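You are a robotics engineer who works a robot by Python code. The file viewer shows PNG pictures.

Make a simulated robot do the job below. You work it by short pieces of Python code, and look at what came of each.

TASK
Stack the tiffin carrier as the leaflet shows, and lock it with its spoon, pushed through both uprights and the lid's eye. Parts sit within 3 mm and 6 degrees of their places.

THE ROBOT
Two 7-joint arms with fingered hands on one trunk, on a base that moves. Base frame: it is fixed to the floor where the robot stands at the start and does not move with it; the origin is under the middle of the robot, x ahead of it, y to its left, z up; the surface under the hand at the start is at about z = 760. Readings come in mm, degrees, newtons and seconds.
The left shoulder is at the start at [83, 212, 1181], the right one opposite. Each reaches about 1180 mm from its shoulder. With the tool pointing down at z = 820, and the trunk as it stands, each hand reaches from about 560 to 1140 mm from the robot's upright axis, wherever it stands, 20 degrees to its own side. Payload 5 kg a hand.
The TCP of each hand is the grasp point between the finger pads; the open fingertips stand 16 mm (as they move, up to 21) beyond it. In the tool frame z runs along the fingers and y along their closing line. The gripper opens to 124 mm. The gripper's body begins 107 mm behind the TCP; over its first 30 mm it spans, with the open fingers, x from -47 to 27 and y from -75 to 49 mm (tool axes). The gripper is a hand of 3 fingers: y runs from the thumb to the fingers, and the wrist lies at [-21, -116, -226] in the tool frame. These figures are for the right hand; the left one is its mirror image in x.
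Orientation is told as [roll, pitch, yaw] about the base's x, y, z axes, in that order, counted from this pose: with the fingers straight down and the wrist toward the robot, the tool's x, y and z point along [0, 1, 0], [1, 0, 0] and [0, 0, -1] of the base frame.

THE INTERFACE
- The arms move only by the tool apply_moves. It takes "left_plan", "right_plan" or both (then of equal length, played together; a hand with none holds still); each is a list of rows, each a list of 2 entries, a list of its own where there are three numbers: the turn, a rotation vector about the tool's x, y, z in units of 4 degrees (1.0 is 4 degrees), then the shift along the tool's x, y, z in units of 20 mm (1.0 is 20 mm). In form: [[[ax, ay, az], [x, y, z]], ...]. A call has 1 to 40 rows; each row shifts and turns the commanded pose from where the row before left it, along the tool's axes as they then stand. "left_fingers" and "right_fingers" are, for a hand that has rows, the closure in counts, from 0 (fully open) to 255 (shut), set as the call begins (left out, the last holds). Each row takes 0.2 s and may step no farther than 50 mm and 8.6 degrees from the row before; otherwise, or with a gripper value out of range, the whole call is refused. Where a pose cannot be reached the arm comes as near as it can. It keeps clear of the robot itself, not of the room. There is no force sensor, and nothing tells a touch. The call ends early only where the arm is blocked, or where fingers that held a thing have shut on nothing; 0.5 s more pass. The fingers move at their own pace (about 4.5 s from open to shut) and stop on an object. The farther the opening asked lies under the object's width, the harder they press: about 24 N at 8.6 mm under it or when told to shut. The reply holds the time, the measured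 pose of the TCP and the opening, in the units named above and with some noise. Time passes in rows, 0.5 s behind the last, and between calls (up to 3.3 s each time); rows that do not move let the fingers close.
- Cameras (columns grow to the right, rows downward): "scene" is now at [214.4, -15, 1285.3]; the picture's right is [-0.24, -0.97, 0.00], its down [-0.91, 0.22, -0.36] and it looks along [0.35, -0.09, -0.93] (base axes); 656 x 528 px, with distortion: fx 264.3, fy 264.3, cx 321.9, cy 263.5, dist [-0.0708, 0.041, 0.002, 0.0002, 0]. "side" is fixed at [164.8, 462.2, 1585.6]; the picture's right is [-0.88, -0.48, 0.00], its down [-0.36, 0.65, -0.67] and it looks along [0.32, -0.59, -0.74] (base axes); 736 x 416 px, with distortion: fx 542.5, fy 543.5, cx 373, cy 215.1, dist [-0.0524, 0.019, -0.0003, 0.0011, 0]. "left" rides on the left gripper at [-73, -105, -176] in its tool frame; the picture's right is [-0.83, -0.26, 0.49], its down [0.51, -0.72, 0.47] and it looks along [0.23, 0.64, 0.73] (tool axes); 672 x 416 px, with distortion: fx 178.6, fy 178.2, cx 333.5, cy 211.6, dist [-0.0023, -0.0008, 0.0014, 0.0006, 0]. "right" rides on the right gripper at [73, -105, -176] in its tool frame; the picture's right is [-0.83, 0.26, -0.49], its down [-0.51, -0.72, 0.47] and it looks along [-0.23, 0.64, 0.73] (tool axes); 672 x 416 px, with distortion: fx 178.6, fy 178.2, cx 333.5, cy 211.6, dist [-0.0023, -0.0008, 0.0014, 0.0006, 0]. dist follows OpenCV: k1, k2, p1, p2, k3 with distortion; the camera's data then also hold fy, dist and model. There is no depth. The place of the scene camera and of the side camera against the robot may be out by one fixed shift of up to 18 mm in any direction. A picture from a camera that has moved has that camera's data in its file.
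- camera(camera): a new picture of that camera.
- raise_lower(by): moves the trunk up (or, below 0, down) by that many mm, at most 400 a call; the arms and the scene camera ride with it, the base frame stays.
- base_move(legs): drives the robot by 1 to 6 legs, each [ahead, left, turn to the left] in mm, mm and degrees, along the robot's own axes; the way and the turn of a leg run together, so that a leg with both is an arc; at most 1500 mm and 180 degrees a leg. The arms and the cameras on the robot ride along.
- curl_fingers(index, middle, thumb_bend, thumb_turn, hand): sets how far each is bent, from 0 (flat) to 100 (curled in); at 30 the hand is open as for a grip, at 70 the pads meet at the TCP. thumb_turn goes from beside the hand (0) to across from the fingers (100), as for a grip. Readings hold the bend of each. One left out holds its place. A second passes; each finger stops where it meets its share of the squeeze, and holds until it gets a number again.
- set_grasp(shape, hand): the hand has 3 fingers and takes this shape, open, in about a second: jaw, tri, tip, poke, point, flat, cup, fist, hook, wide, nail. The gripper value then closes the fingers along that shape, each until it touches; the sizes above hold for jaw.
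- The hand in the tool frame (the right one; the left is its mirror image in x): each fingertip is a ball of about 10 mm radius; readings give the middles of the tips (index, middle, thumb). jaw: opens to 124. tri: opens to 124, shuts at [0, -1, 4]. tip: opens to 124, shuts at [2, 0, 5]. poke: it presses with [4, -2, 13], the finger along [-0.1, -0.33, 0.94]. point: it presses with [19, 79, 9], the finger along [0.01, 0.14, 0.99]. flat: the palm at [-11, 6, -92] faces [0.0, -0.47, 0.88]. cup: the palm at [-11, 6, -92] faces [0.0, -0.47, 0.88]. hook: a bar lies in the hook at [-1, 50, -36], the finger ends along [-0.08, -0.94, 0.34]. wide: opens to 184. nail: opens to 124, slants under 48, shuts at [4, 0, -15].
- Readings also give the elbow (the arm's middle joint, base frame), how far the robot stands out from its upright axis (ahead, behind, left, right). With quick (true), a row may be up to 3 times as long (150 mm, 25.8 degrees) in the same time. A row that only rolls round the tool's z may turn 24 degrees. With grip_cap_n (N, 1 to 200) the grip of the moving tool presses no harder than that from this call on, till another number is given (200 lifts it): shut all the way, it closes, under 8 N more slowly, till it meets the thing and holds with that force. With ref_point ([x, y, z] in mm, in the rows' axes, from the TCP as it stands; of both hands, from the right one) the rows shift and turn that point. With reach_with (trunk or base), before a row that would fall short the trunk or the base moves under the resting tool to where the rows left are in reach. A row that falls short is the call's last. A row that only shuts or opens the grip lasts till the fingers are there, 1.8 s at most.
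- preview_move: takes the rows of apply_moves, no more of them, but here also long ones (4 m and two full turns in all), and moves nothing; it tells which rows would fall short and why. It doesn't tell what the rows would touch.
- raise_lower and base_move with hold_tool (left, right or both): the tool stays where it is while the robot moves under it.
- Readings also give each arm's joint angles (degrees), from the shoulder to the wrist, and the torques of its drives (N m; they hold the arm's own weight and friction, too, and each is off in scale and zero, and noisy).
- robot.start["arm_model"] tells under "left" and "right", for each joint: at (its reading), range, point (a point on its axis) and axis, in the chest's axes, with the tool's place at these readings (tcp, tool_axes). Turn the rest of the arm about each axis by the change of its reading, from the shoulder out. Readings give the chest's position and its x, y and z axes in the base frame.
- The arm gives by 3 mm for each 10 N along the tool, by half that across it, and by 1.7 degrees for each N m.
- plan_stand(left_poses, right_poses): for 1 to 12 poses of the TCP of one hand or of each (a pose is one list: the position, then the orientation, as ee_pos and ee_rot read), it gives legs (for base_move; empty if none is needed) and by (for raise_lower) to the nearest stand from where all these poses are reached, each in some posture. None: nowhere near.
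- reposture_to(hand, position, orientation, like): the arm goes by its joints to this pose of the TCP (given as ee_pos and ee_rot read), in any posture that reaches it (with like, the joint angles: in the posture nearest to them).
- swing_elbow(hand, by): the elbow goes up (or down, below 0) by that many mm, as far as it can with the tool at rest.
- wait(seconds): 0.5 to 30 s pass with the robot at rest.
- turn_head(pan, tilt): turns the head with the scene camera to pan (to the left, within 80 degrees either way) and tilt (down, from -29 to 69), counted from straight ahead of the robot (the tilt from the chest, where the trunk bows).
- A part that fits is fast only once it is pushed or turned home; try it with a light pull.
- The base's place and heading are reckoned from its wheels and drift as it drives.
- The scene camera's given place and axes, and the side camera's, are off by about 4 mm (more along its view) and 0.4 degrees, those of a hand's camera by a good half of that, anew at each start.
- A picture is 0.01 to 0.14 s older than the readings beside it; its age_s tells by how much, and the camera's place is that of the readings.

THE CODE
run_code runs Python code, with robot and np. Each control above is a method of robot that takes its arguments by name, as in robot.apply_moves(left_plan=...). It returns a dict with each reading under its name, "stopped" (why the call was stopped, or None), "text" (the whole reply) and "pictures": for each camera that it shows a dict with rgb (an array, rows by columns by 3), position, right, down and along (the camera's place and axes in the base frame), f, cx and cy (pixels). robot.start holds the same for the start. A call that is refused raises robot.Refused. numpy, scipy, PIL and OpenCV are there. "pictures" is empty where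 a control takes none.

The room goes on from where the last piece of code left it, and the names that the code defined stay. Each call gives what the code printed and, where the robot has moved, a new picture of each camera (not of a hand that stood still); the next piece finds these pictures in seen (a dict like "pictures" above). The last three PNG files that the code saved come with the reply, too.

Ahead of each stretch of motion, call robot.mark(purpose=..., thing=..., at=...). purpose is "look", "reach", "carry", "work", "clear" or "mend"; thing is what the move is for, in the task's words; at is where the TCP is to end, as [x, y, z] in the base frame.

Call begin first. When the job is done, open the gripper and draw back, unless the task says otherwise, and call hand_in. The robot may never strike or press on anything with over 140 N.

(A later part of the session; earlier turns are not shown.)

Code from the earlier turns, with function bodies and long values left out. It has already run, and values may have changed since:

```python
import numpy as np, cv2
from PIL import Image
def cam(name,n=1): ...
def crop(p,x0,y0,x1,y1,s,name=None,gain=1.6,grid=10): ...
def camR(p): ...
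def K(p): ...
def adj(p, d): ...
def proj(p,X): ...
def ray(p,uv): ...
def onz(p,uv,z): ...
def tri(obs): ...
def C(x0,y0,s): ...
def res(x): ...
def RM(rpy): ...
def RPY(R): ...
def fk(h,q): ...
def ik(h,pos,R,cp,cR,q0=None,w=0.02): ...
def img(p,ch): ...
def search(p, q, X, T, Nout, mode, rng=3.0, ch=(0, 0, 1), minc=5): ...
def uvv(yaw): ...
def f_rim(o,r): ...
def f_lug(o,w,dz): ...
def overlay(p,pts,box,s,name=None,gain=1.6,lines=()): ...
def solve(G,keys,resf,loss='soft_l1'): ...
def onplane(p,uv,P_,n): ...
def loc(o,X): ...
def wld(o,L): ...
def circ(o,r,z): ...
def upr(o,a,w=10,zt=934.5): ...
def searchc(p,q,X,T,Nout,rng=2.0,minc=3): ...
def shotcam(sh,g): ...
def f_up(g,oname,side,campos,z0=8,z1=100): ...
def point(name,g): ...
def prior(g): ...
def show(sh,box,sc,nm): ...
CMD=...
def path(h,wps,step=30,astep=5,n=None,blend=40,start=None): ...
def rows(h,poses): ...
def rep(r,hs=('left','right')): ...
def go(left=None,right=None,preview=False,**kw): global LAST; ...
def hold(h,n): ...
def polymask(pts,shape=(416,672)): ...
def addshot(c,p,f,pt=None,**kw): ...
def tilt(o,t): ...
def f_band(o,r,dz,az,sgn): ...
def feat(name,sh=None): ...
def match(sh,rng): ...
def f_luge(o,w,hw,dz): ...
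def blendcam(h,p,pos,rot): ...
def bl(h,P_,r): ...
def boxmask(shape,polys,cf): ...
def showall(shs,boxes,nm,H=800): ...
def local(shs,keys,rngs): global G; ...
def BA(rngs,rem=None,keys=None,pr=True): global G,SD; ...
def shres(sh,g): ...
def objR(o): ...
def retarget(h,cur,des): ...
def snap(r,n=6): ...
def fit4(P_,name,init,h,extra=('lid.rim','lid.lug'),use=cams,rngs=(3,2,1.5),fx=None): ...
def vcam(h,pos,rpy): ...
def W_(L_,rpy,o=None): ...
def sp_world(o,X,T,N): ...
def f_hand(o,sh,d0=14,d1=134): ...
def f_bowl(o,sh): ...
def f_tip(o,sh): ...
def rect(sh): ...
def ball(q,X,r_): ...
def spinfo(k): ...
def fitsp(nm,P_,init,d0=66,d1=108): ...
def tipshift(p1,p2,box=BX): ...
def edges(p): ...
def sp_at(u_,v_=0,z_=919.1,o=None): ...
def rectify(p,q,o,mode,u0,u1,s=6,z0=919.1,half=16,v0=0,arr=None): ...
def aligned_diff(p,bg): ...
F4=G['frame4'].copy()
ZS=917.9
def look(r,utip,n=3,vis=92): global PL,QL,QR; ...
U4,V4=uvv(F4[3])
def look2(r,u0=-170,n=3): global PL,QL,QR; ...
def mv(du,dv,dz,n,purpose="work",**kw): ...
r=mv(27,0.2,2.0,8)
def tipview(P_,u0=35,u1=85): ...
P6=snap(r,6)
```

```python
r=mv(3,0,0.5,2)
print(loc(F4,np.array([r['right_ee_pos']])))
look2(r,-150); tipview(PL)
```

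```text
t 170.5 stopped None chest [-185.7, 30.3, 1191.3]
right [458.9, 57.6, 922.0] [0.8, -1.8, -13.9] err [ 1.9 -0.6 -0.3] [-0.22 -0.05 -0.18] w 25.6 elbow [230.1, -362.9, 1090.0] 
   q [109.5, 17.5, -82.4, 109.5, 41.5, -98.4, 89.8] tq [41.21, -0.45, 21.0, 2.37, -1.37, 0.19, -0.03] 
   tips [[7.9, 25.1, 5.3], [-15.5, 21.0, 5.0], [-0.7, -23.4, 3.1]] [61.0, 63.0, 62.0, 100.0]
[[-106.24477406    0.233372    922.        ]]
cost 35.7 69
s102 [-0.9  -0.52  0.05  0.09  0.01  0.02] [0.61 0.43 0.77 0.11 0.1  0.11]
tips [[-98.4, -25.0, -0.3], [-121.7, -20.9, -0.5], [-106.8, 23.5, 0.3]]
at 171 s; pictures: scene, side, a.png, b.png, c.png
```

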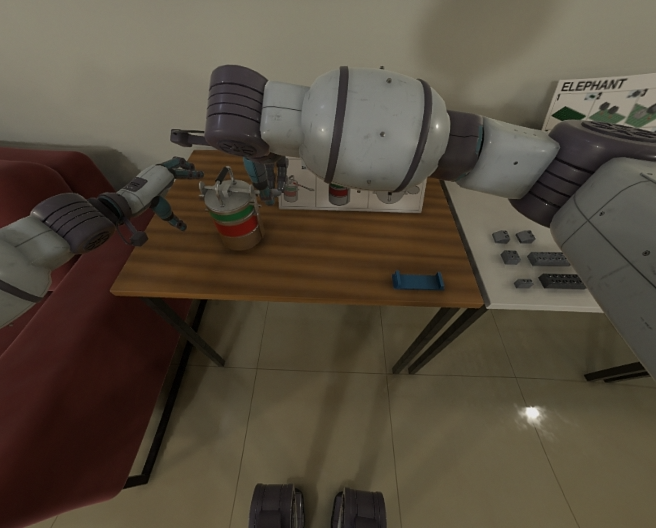

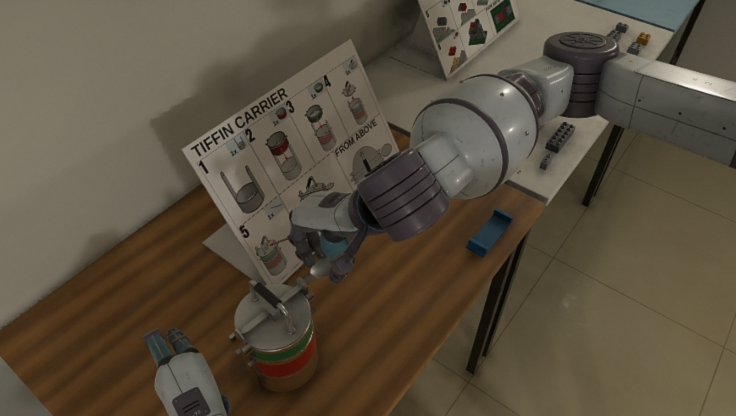

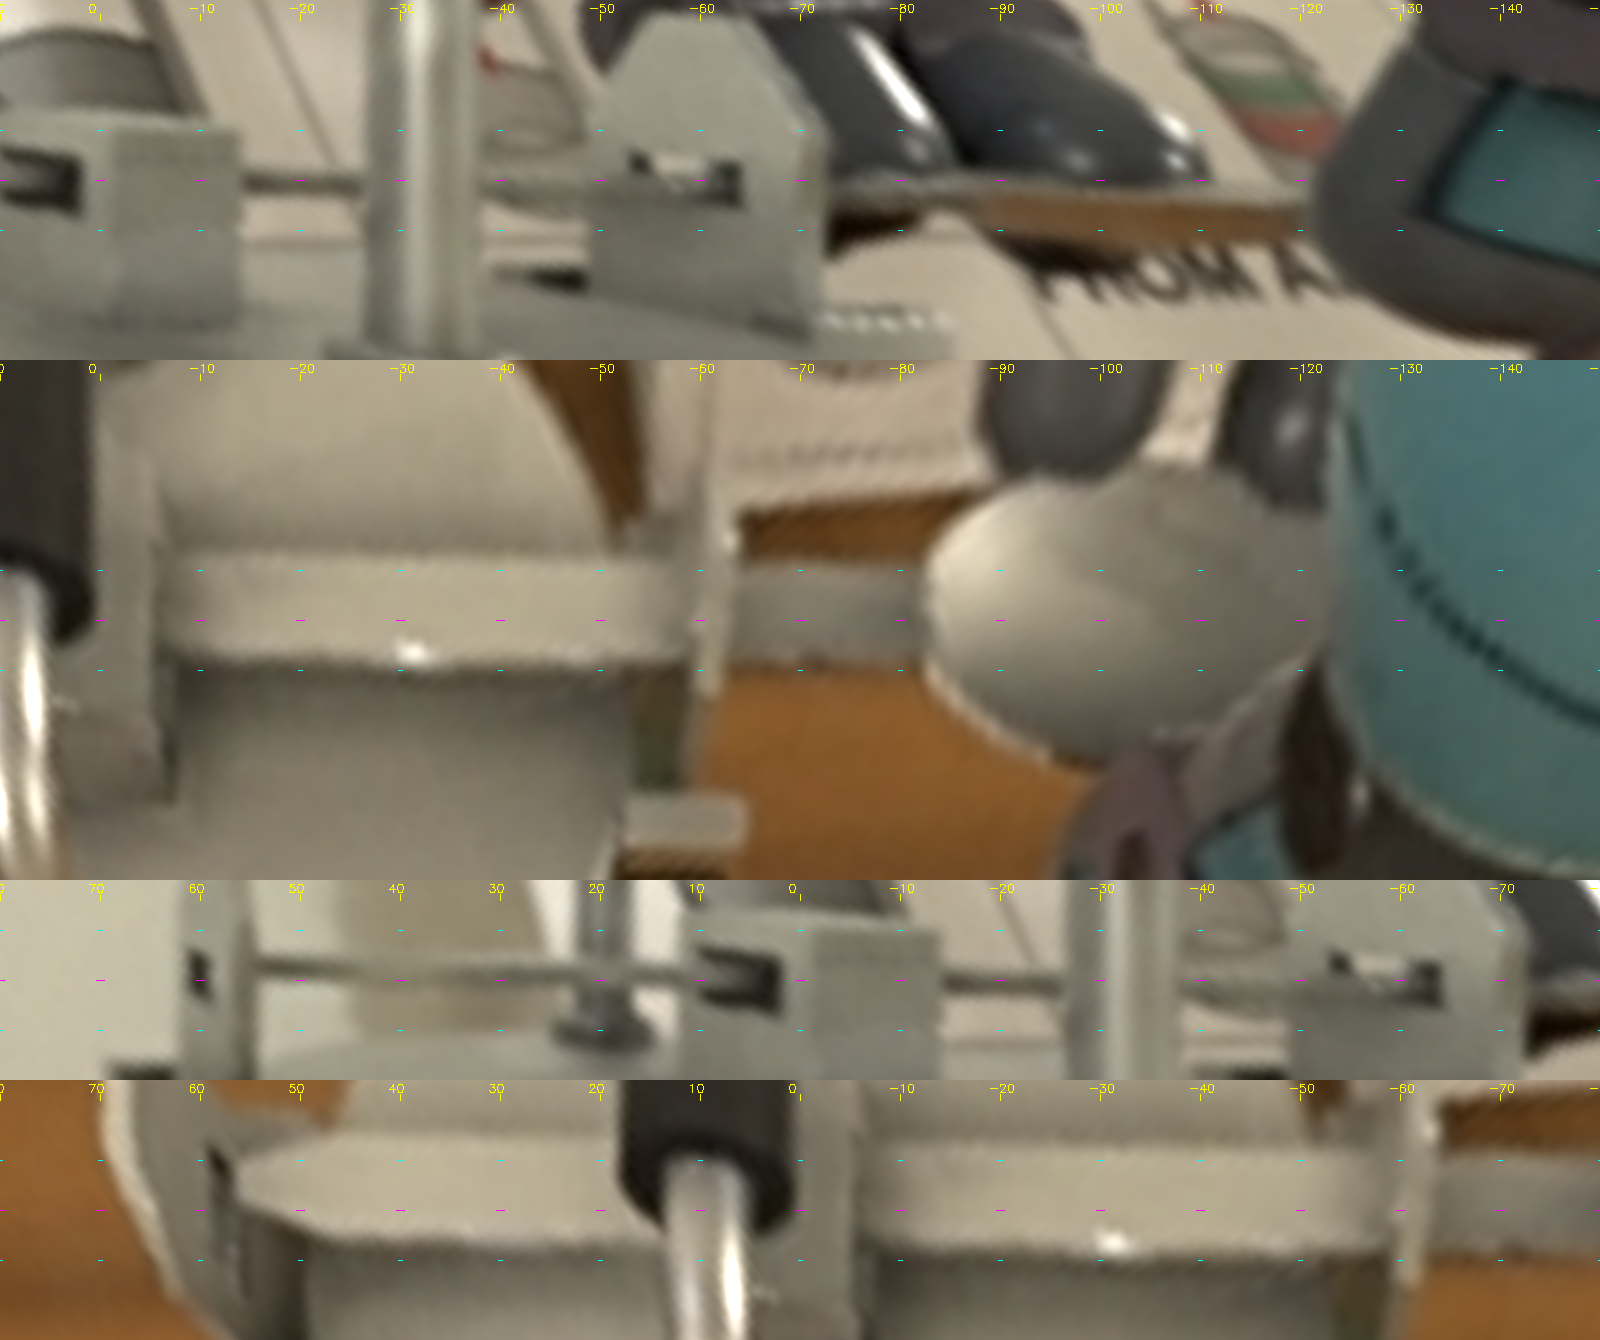

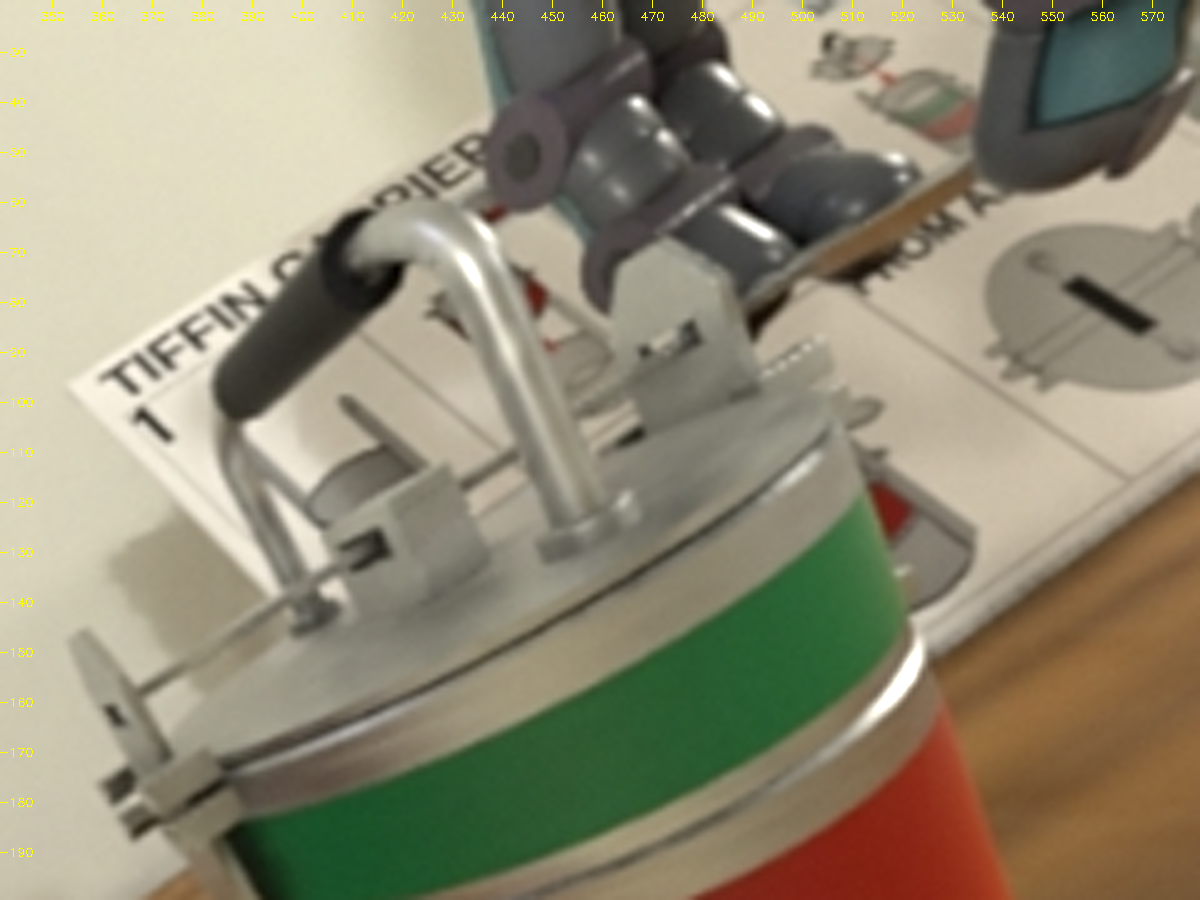

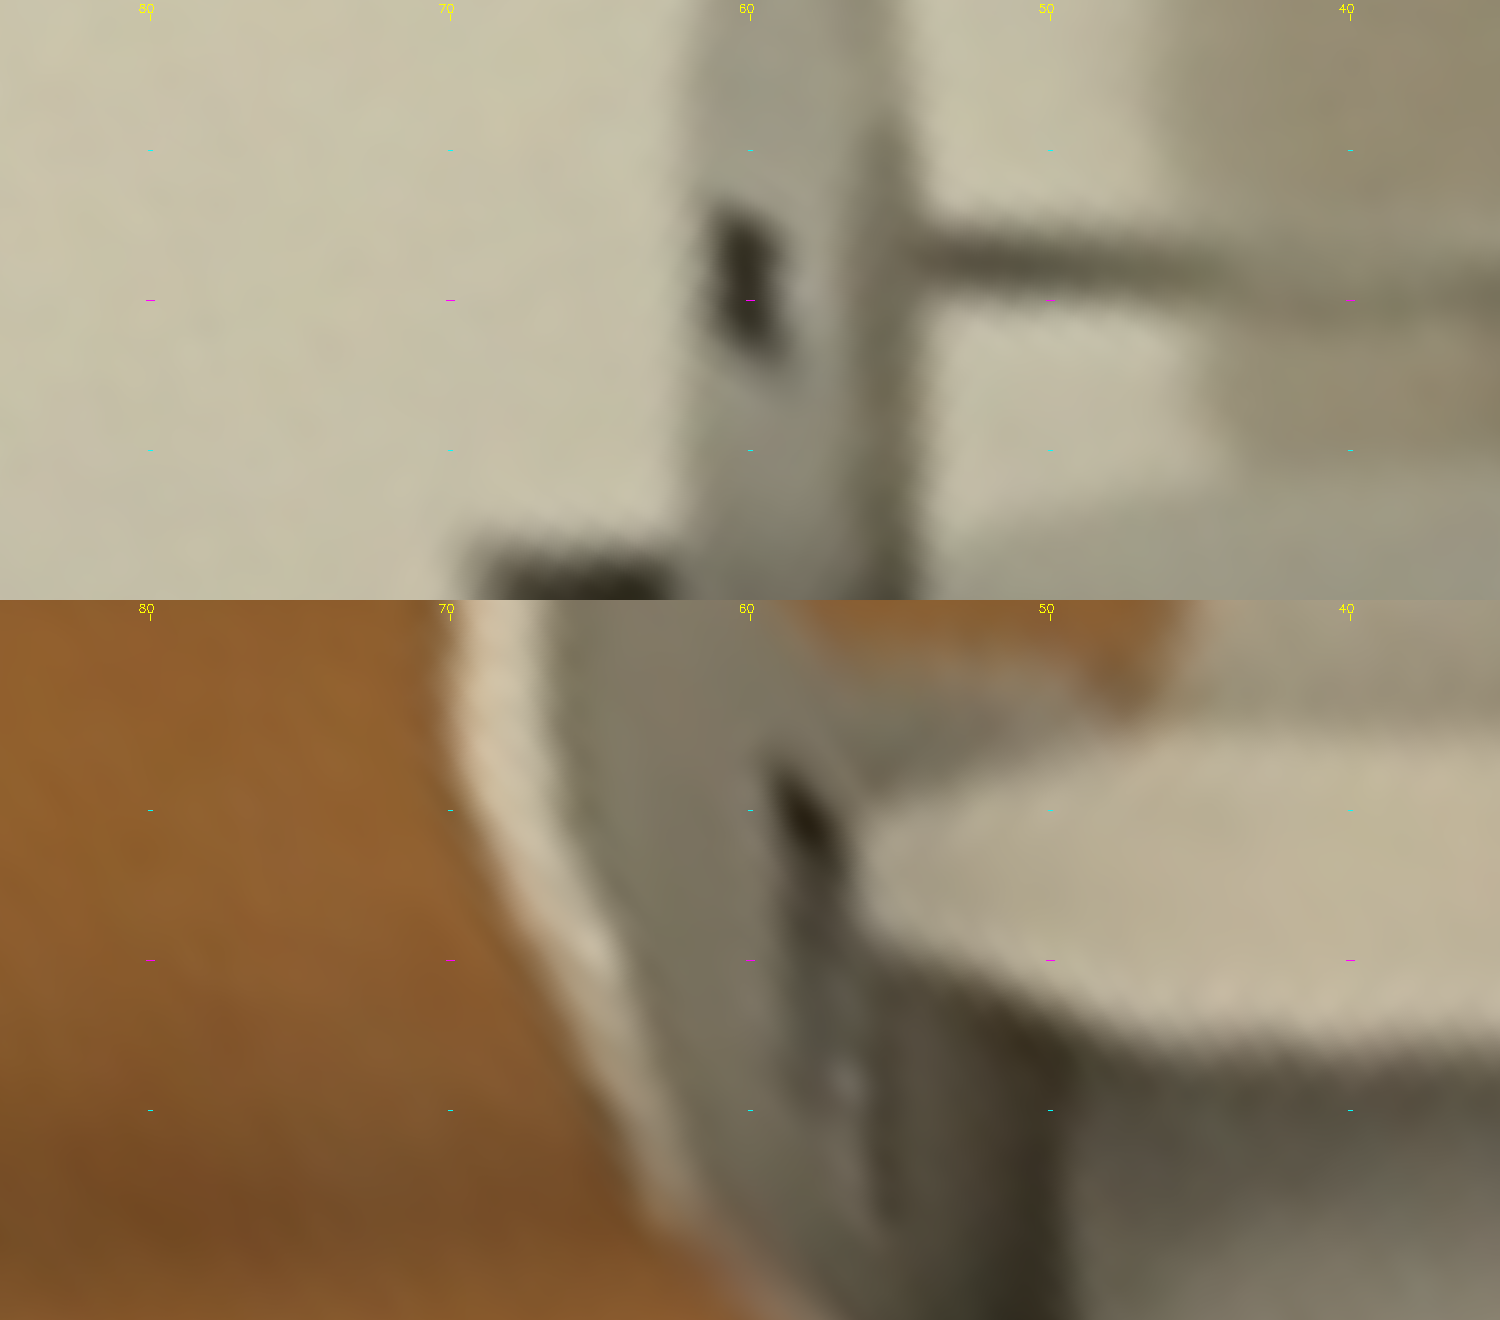

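```python
r=mv(6,0.2,0.35,3)
print(loc(F4,np.array([r['right_ee_pos']])))
look2(r,-150); tipview(PL)
```

```text
t 171.8 stopped None chest [-185.7, 30.3, 1191.3]
right [458.9, 64.5, 922.7] [0.8, -1.8, -13.9] err [0.6 0.4 0. ] [-0.22 -0.05 -0.18] w 25.6 elbow [230.6, -358.0, 1092.2] 
   q [109.6, 16.7, -82.3, 109.0, 41.5, -98.7, 89.9] tq [41.37, -0.76, 20.63, 2.33, -1.35, 0.13, -0.06] 
   tips [[7.9, 25.1, 5.3], [-15.5, 21.0, 5.0], [-0.7, -23.4, 3.1]] [61.0, 63.0, 62.0, 100.0]
[[-99.54108514   1.86755521 922.7       ]]
cost 31.4 68
s103 [-0.56 -0.22  0.3   0.09  0.03  0.03] [0.59 0.44 0.78 0.11 0.1  0.11]
tips [[-91.7, -23.4, 0.4], [-115.0, -19.2, 0.2], [-100.1, 25.2, 1.0]]
at 172 s; pictures: scene, right, side, a.png, b.png, c.png
```

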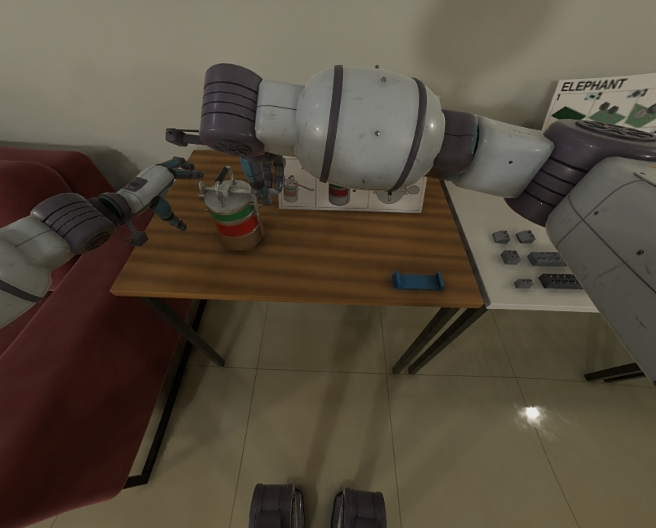

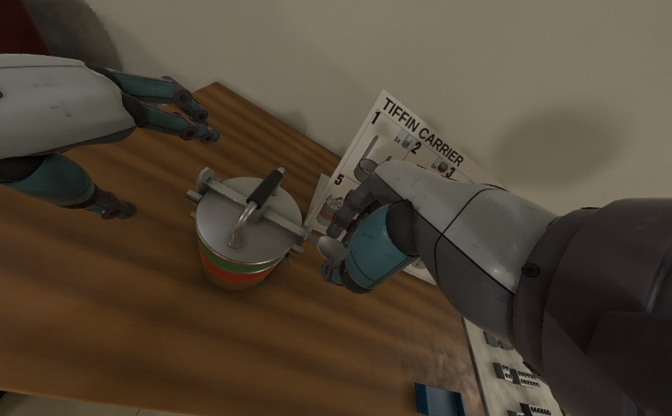

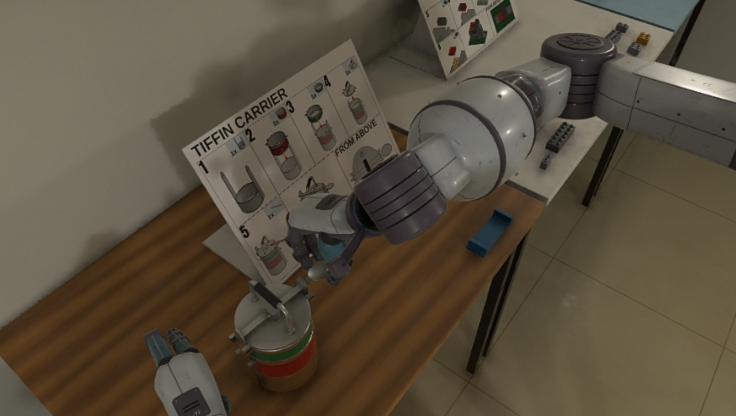

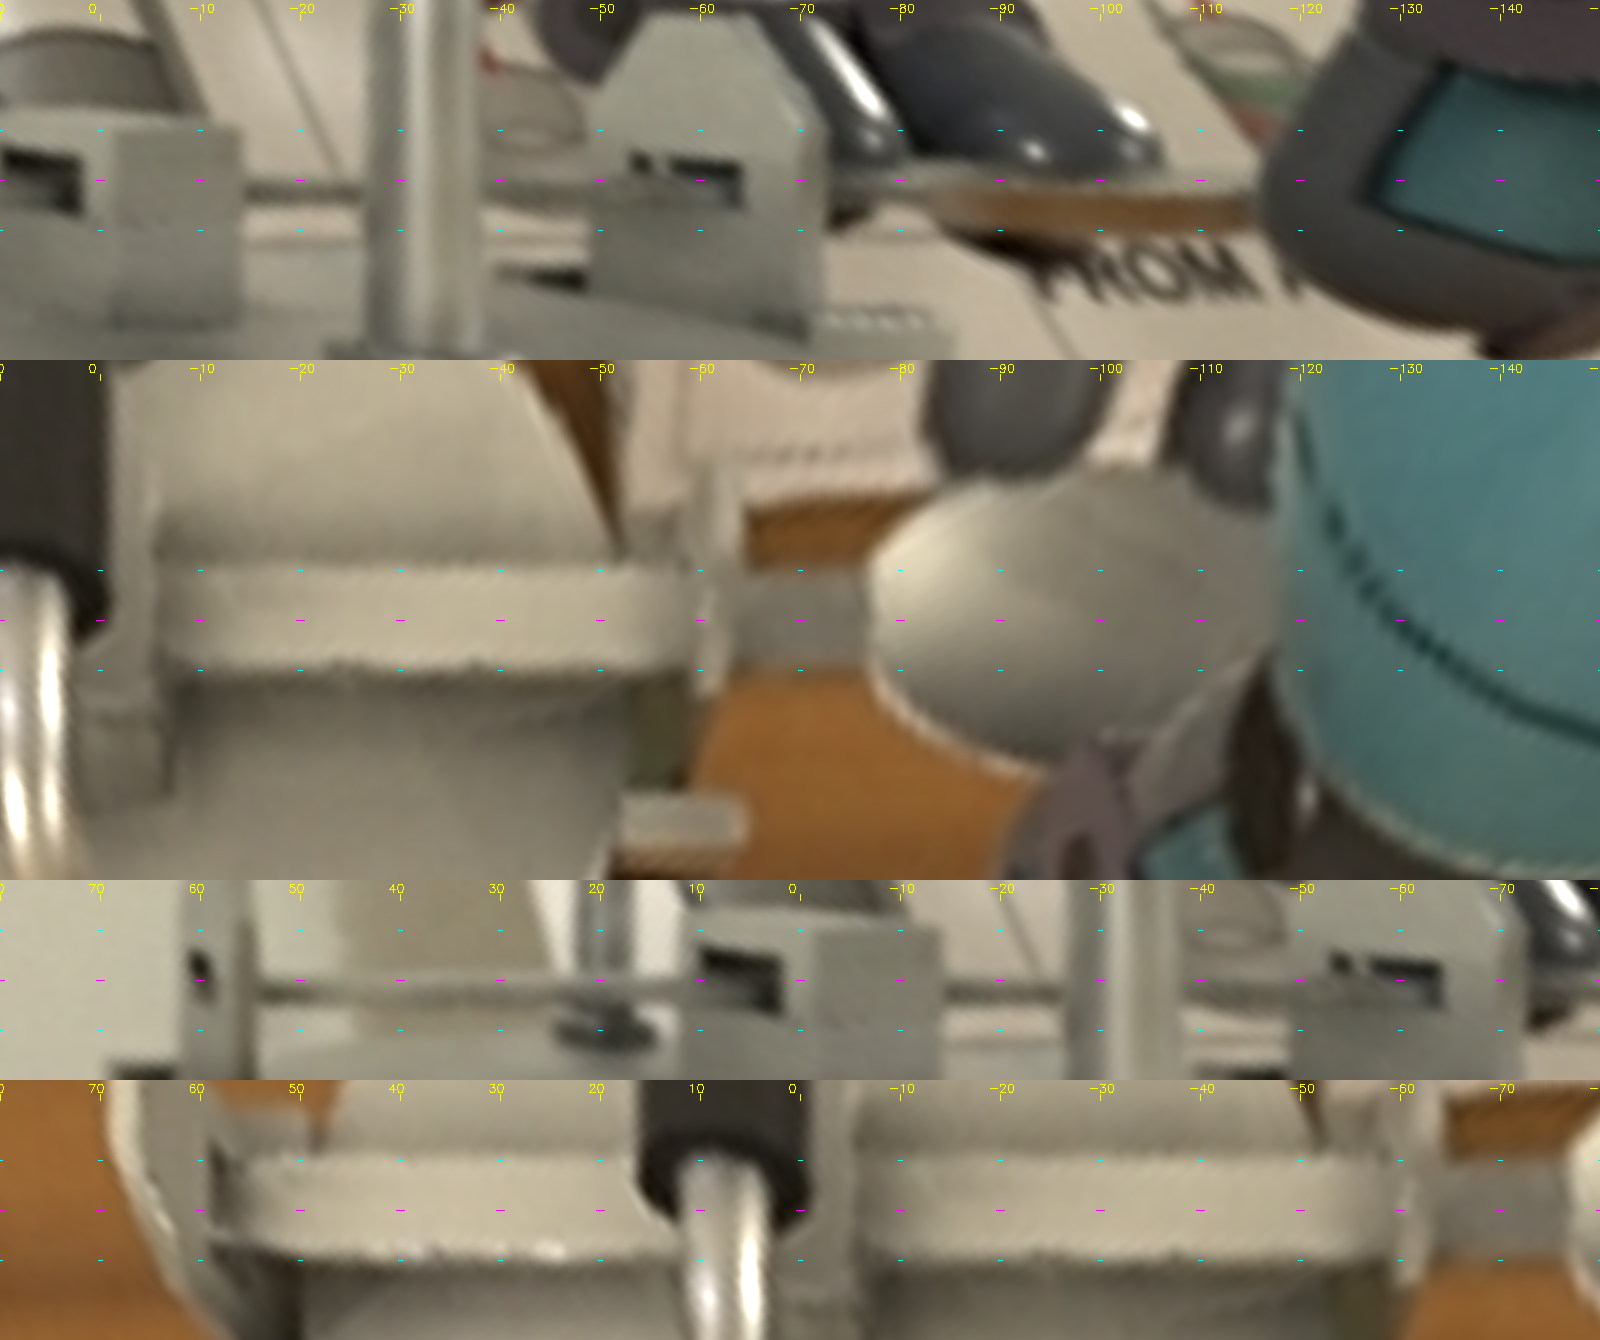

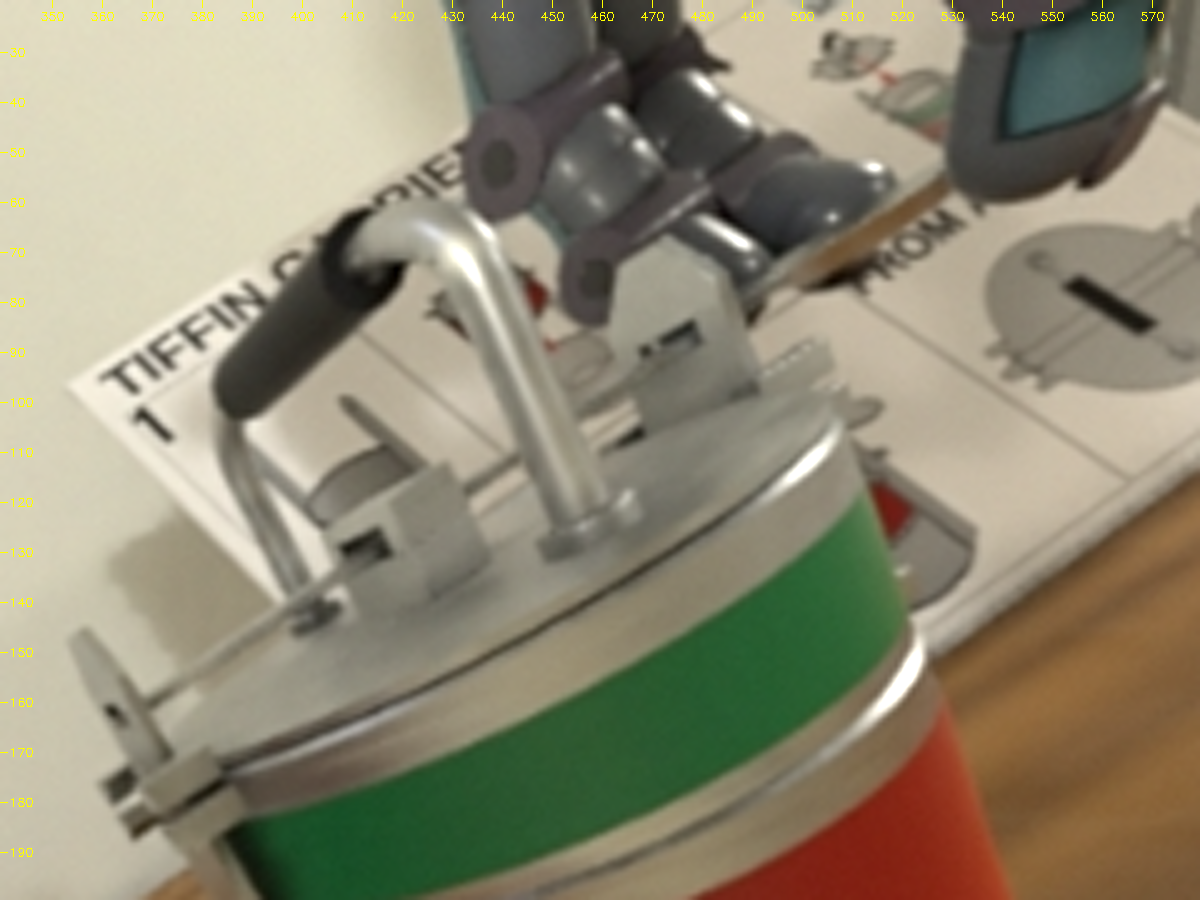

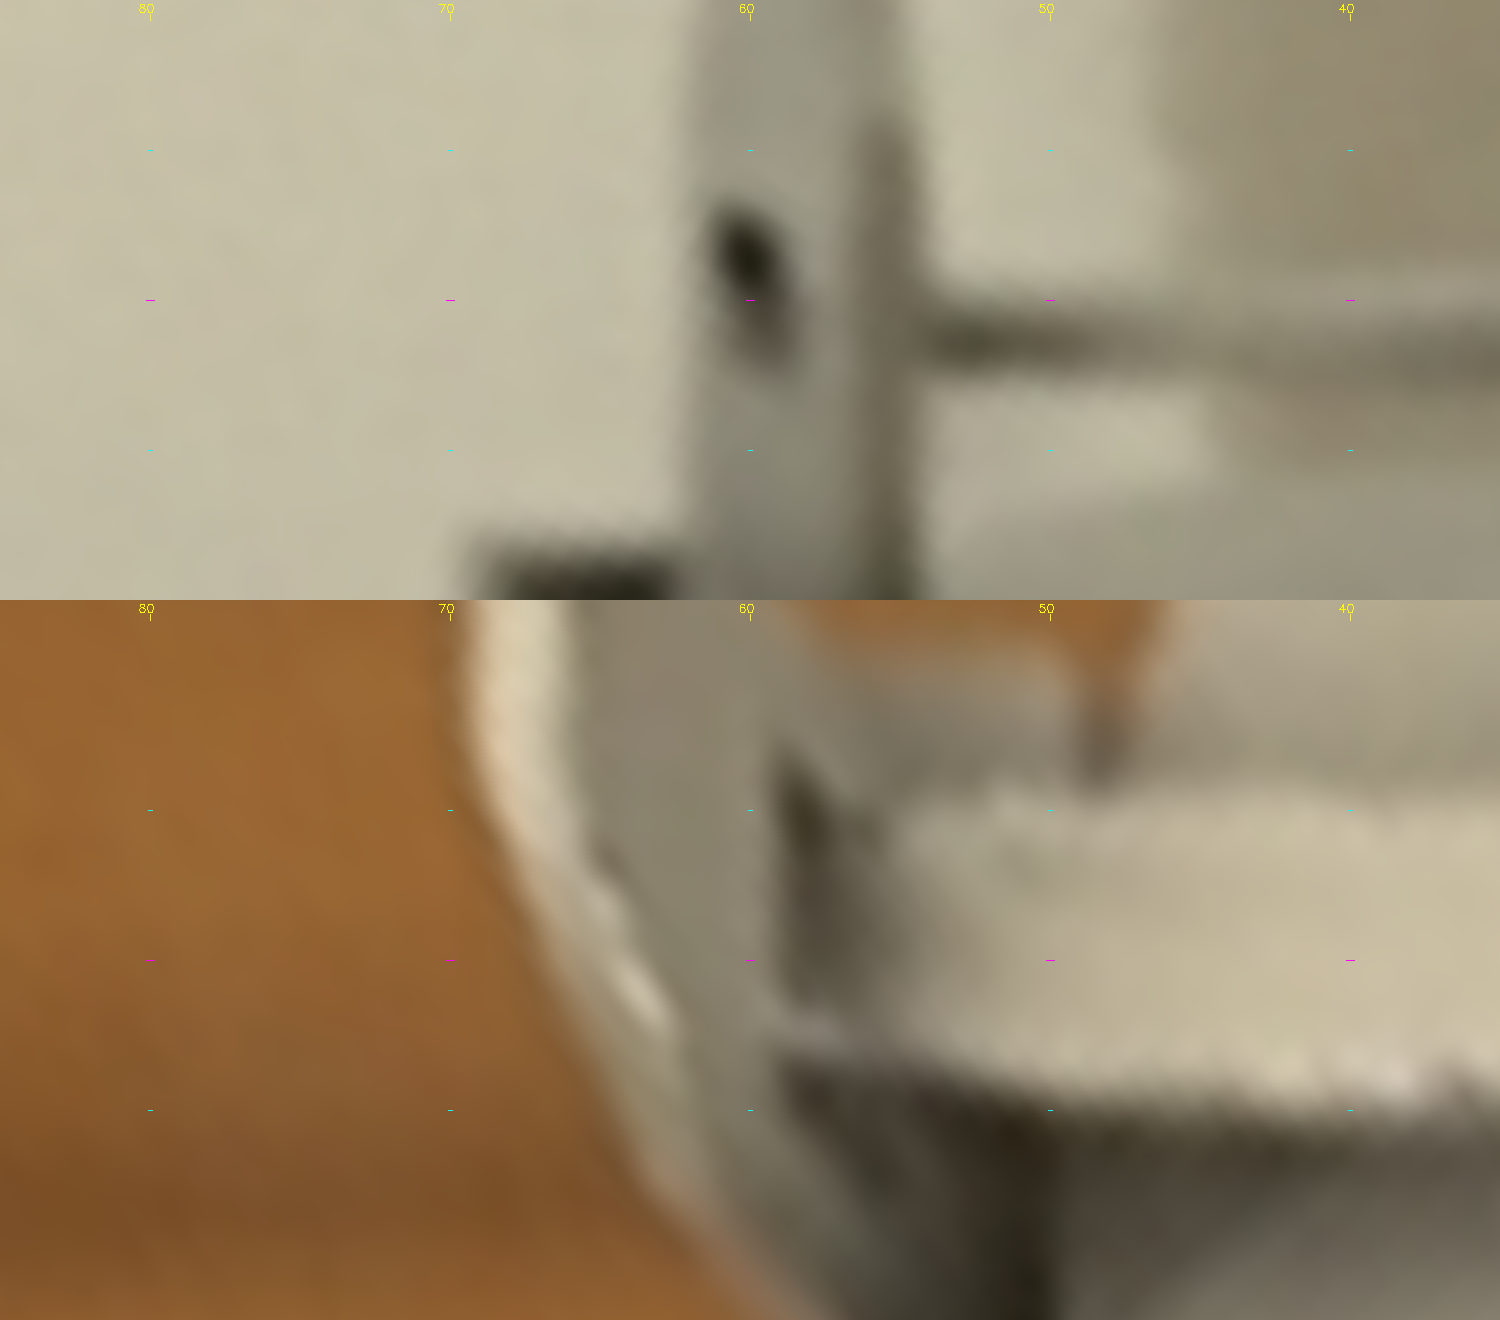

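```python
r=mv(13.8,0,-0.1,5)
print(loc(F4,np.array([r['right_ee_pos']])))
look2(r,-150); tipview(PL)
```

```text
t 173.8 stopped None chest [-185.8, 30.3, 1191.3]
right [461.6, 78.4, 922.4] [0.8, -1.8, -13.8] err [ 0.1  0.9 -0.2] [-0.22 -0.05 -0.08] w 26.4 elbow [238.4, -346.7, 1089.5] 
   q [109.4, 15.0, -82.3, 107.5, 41.2, -98.9, 89.9] tq [42.18, -1.14, 20.58, 2.61, -1.31, 0.29, -0.03] 
   tips [[8.4, 24.5, 4.6], [-15.5, 21.0, 5.0], [0.3, -22.9, 3.2]] [61.0, 63.0, 62.0, 100.0]
[[-85.39708937   2.53642281 922.4       ]]
cost 28.8 66
s104 [ 0.14 -1.47  0.55  0.1   0.02  0.05] [0.56 0.49 0.82 0.11 0.1  0.12]
tips [[-77.0, -22.1, 0.8], [-100.9, -18.6, -0.1], [-85.0, 25.3, 0.6]]
at 174 s; pictures: scene, right, side, a.png, b.png, c.png
```

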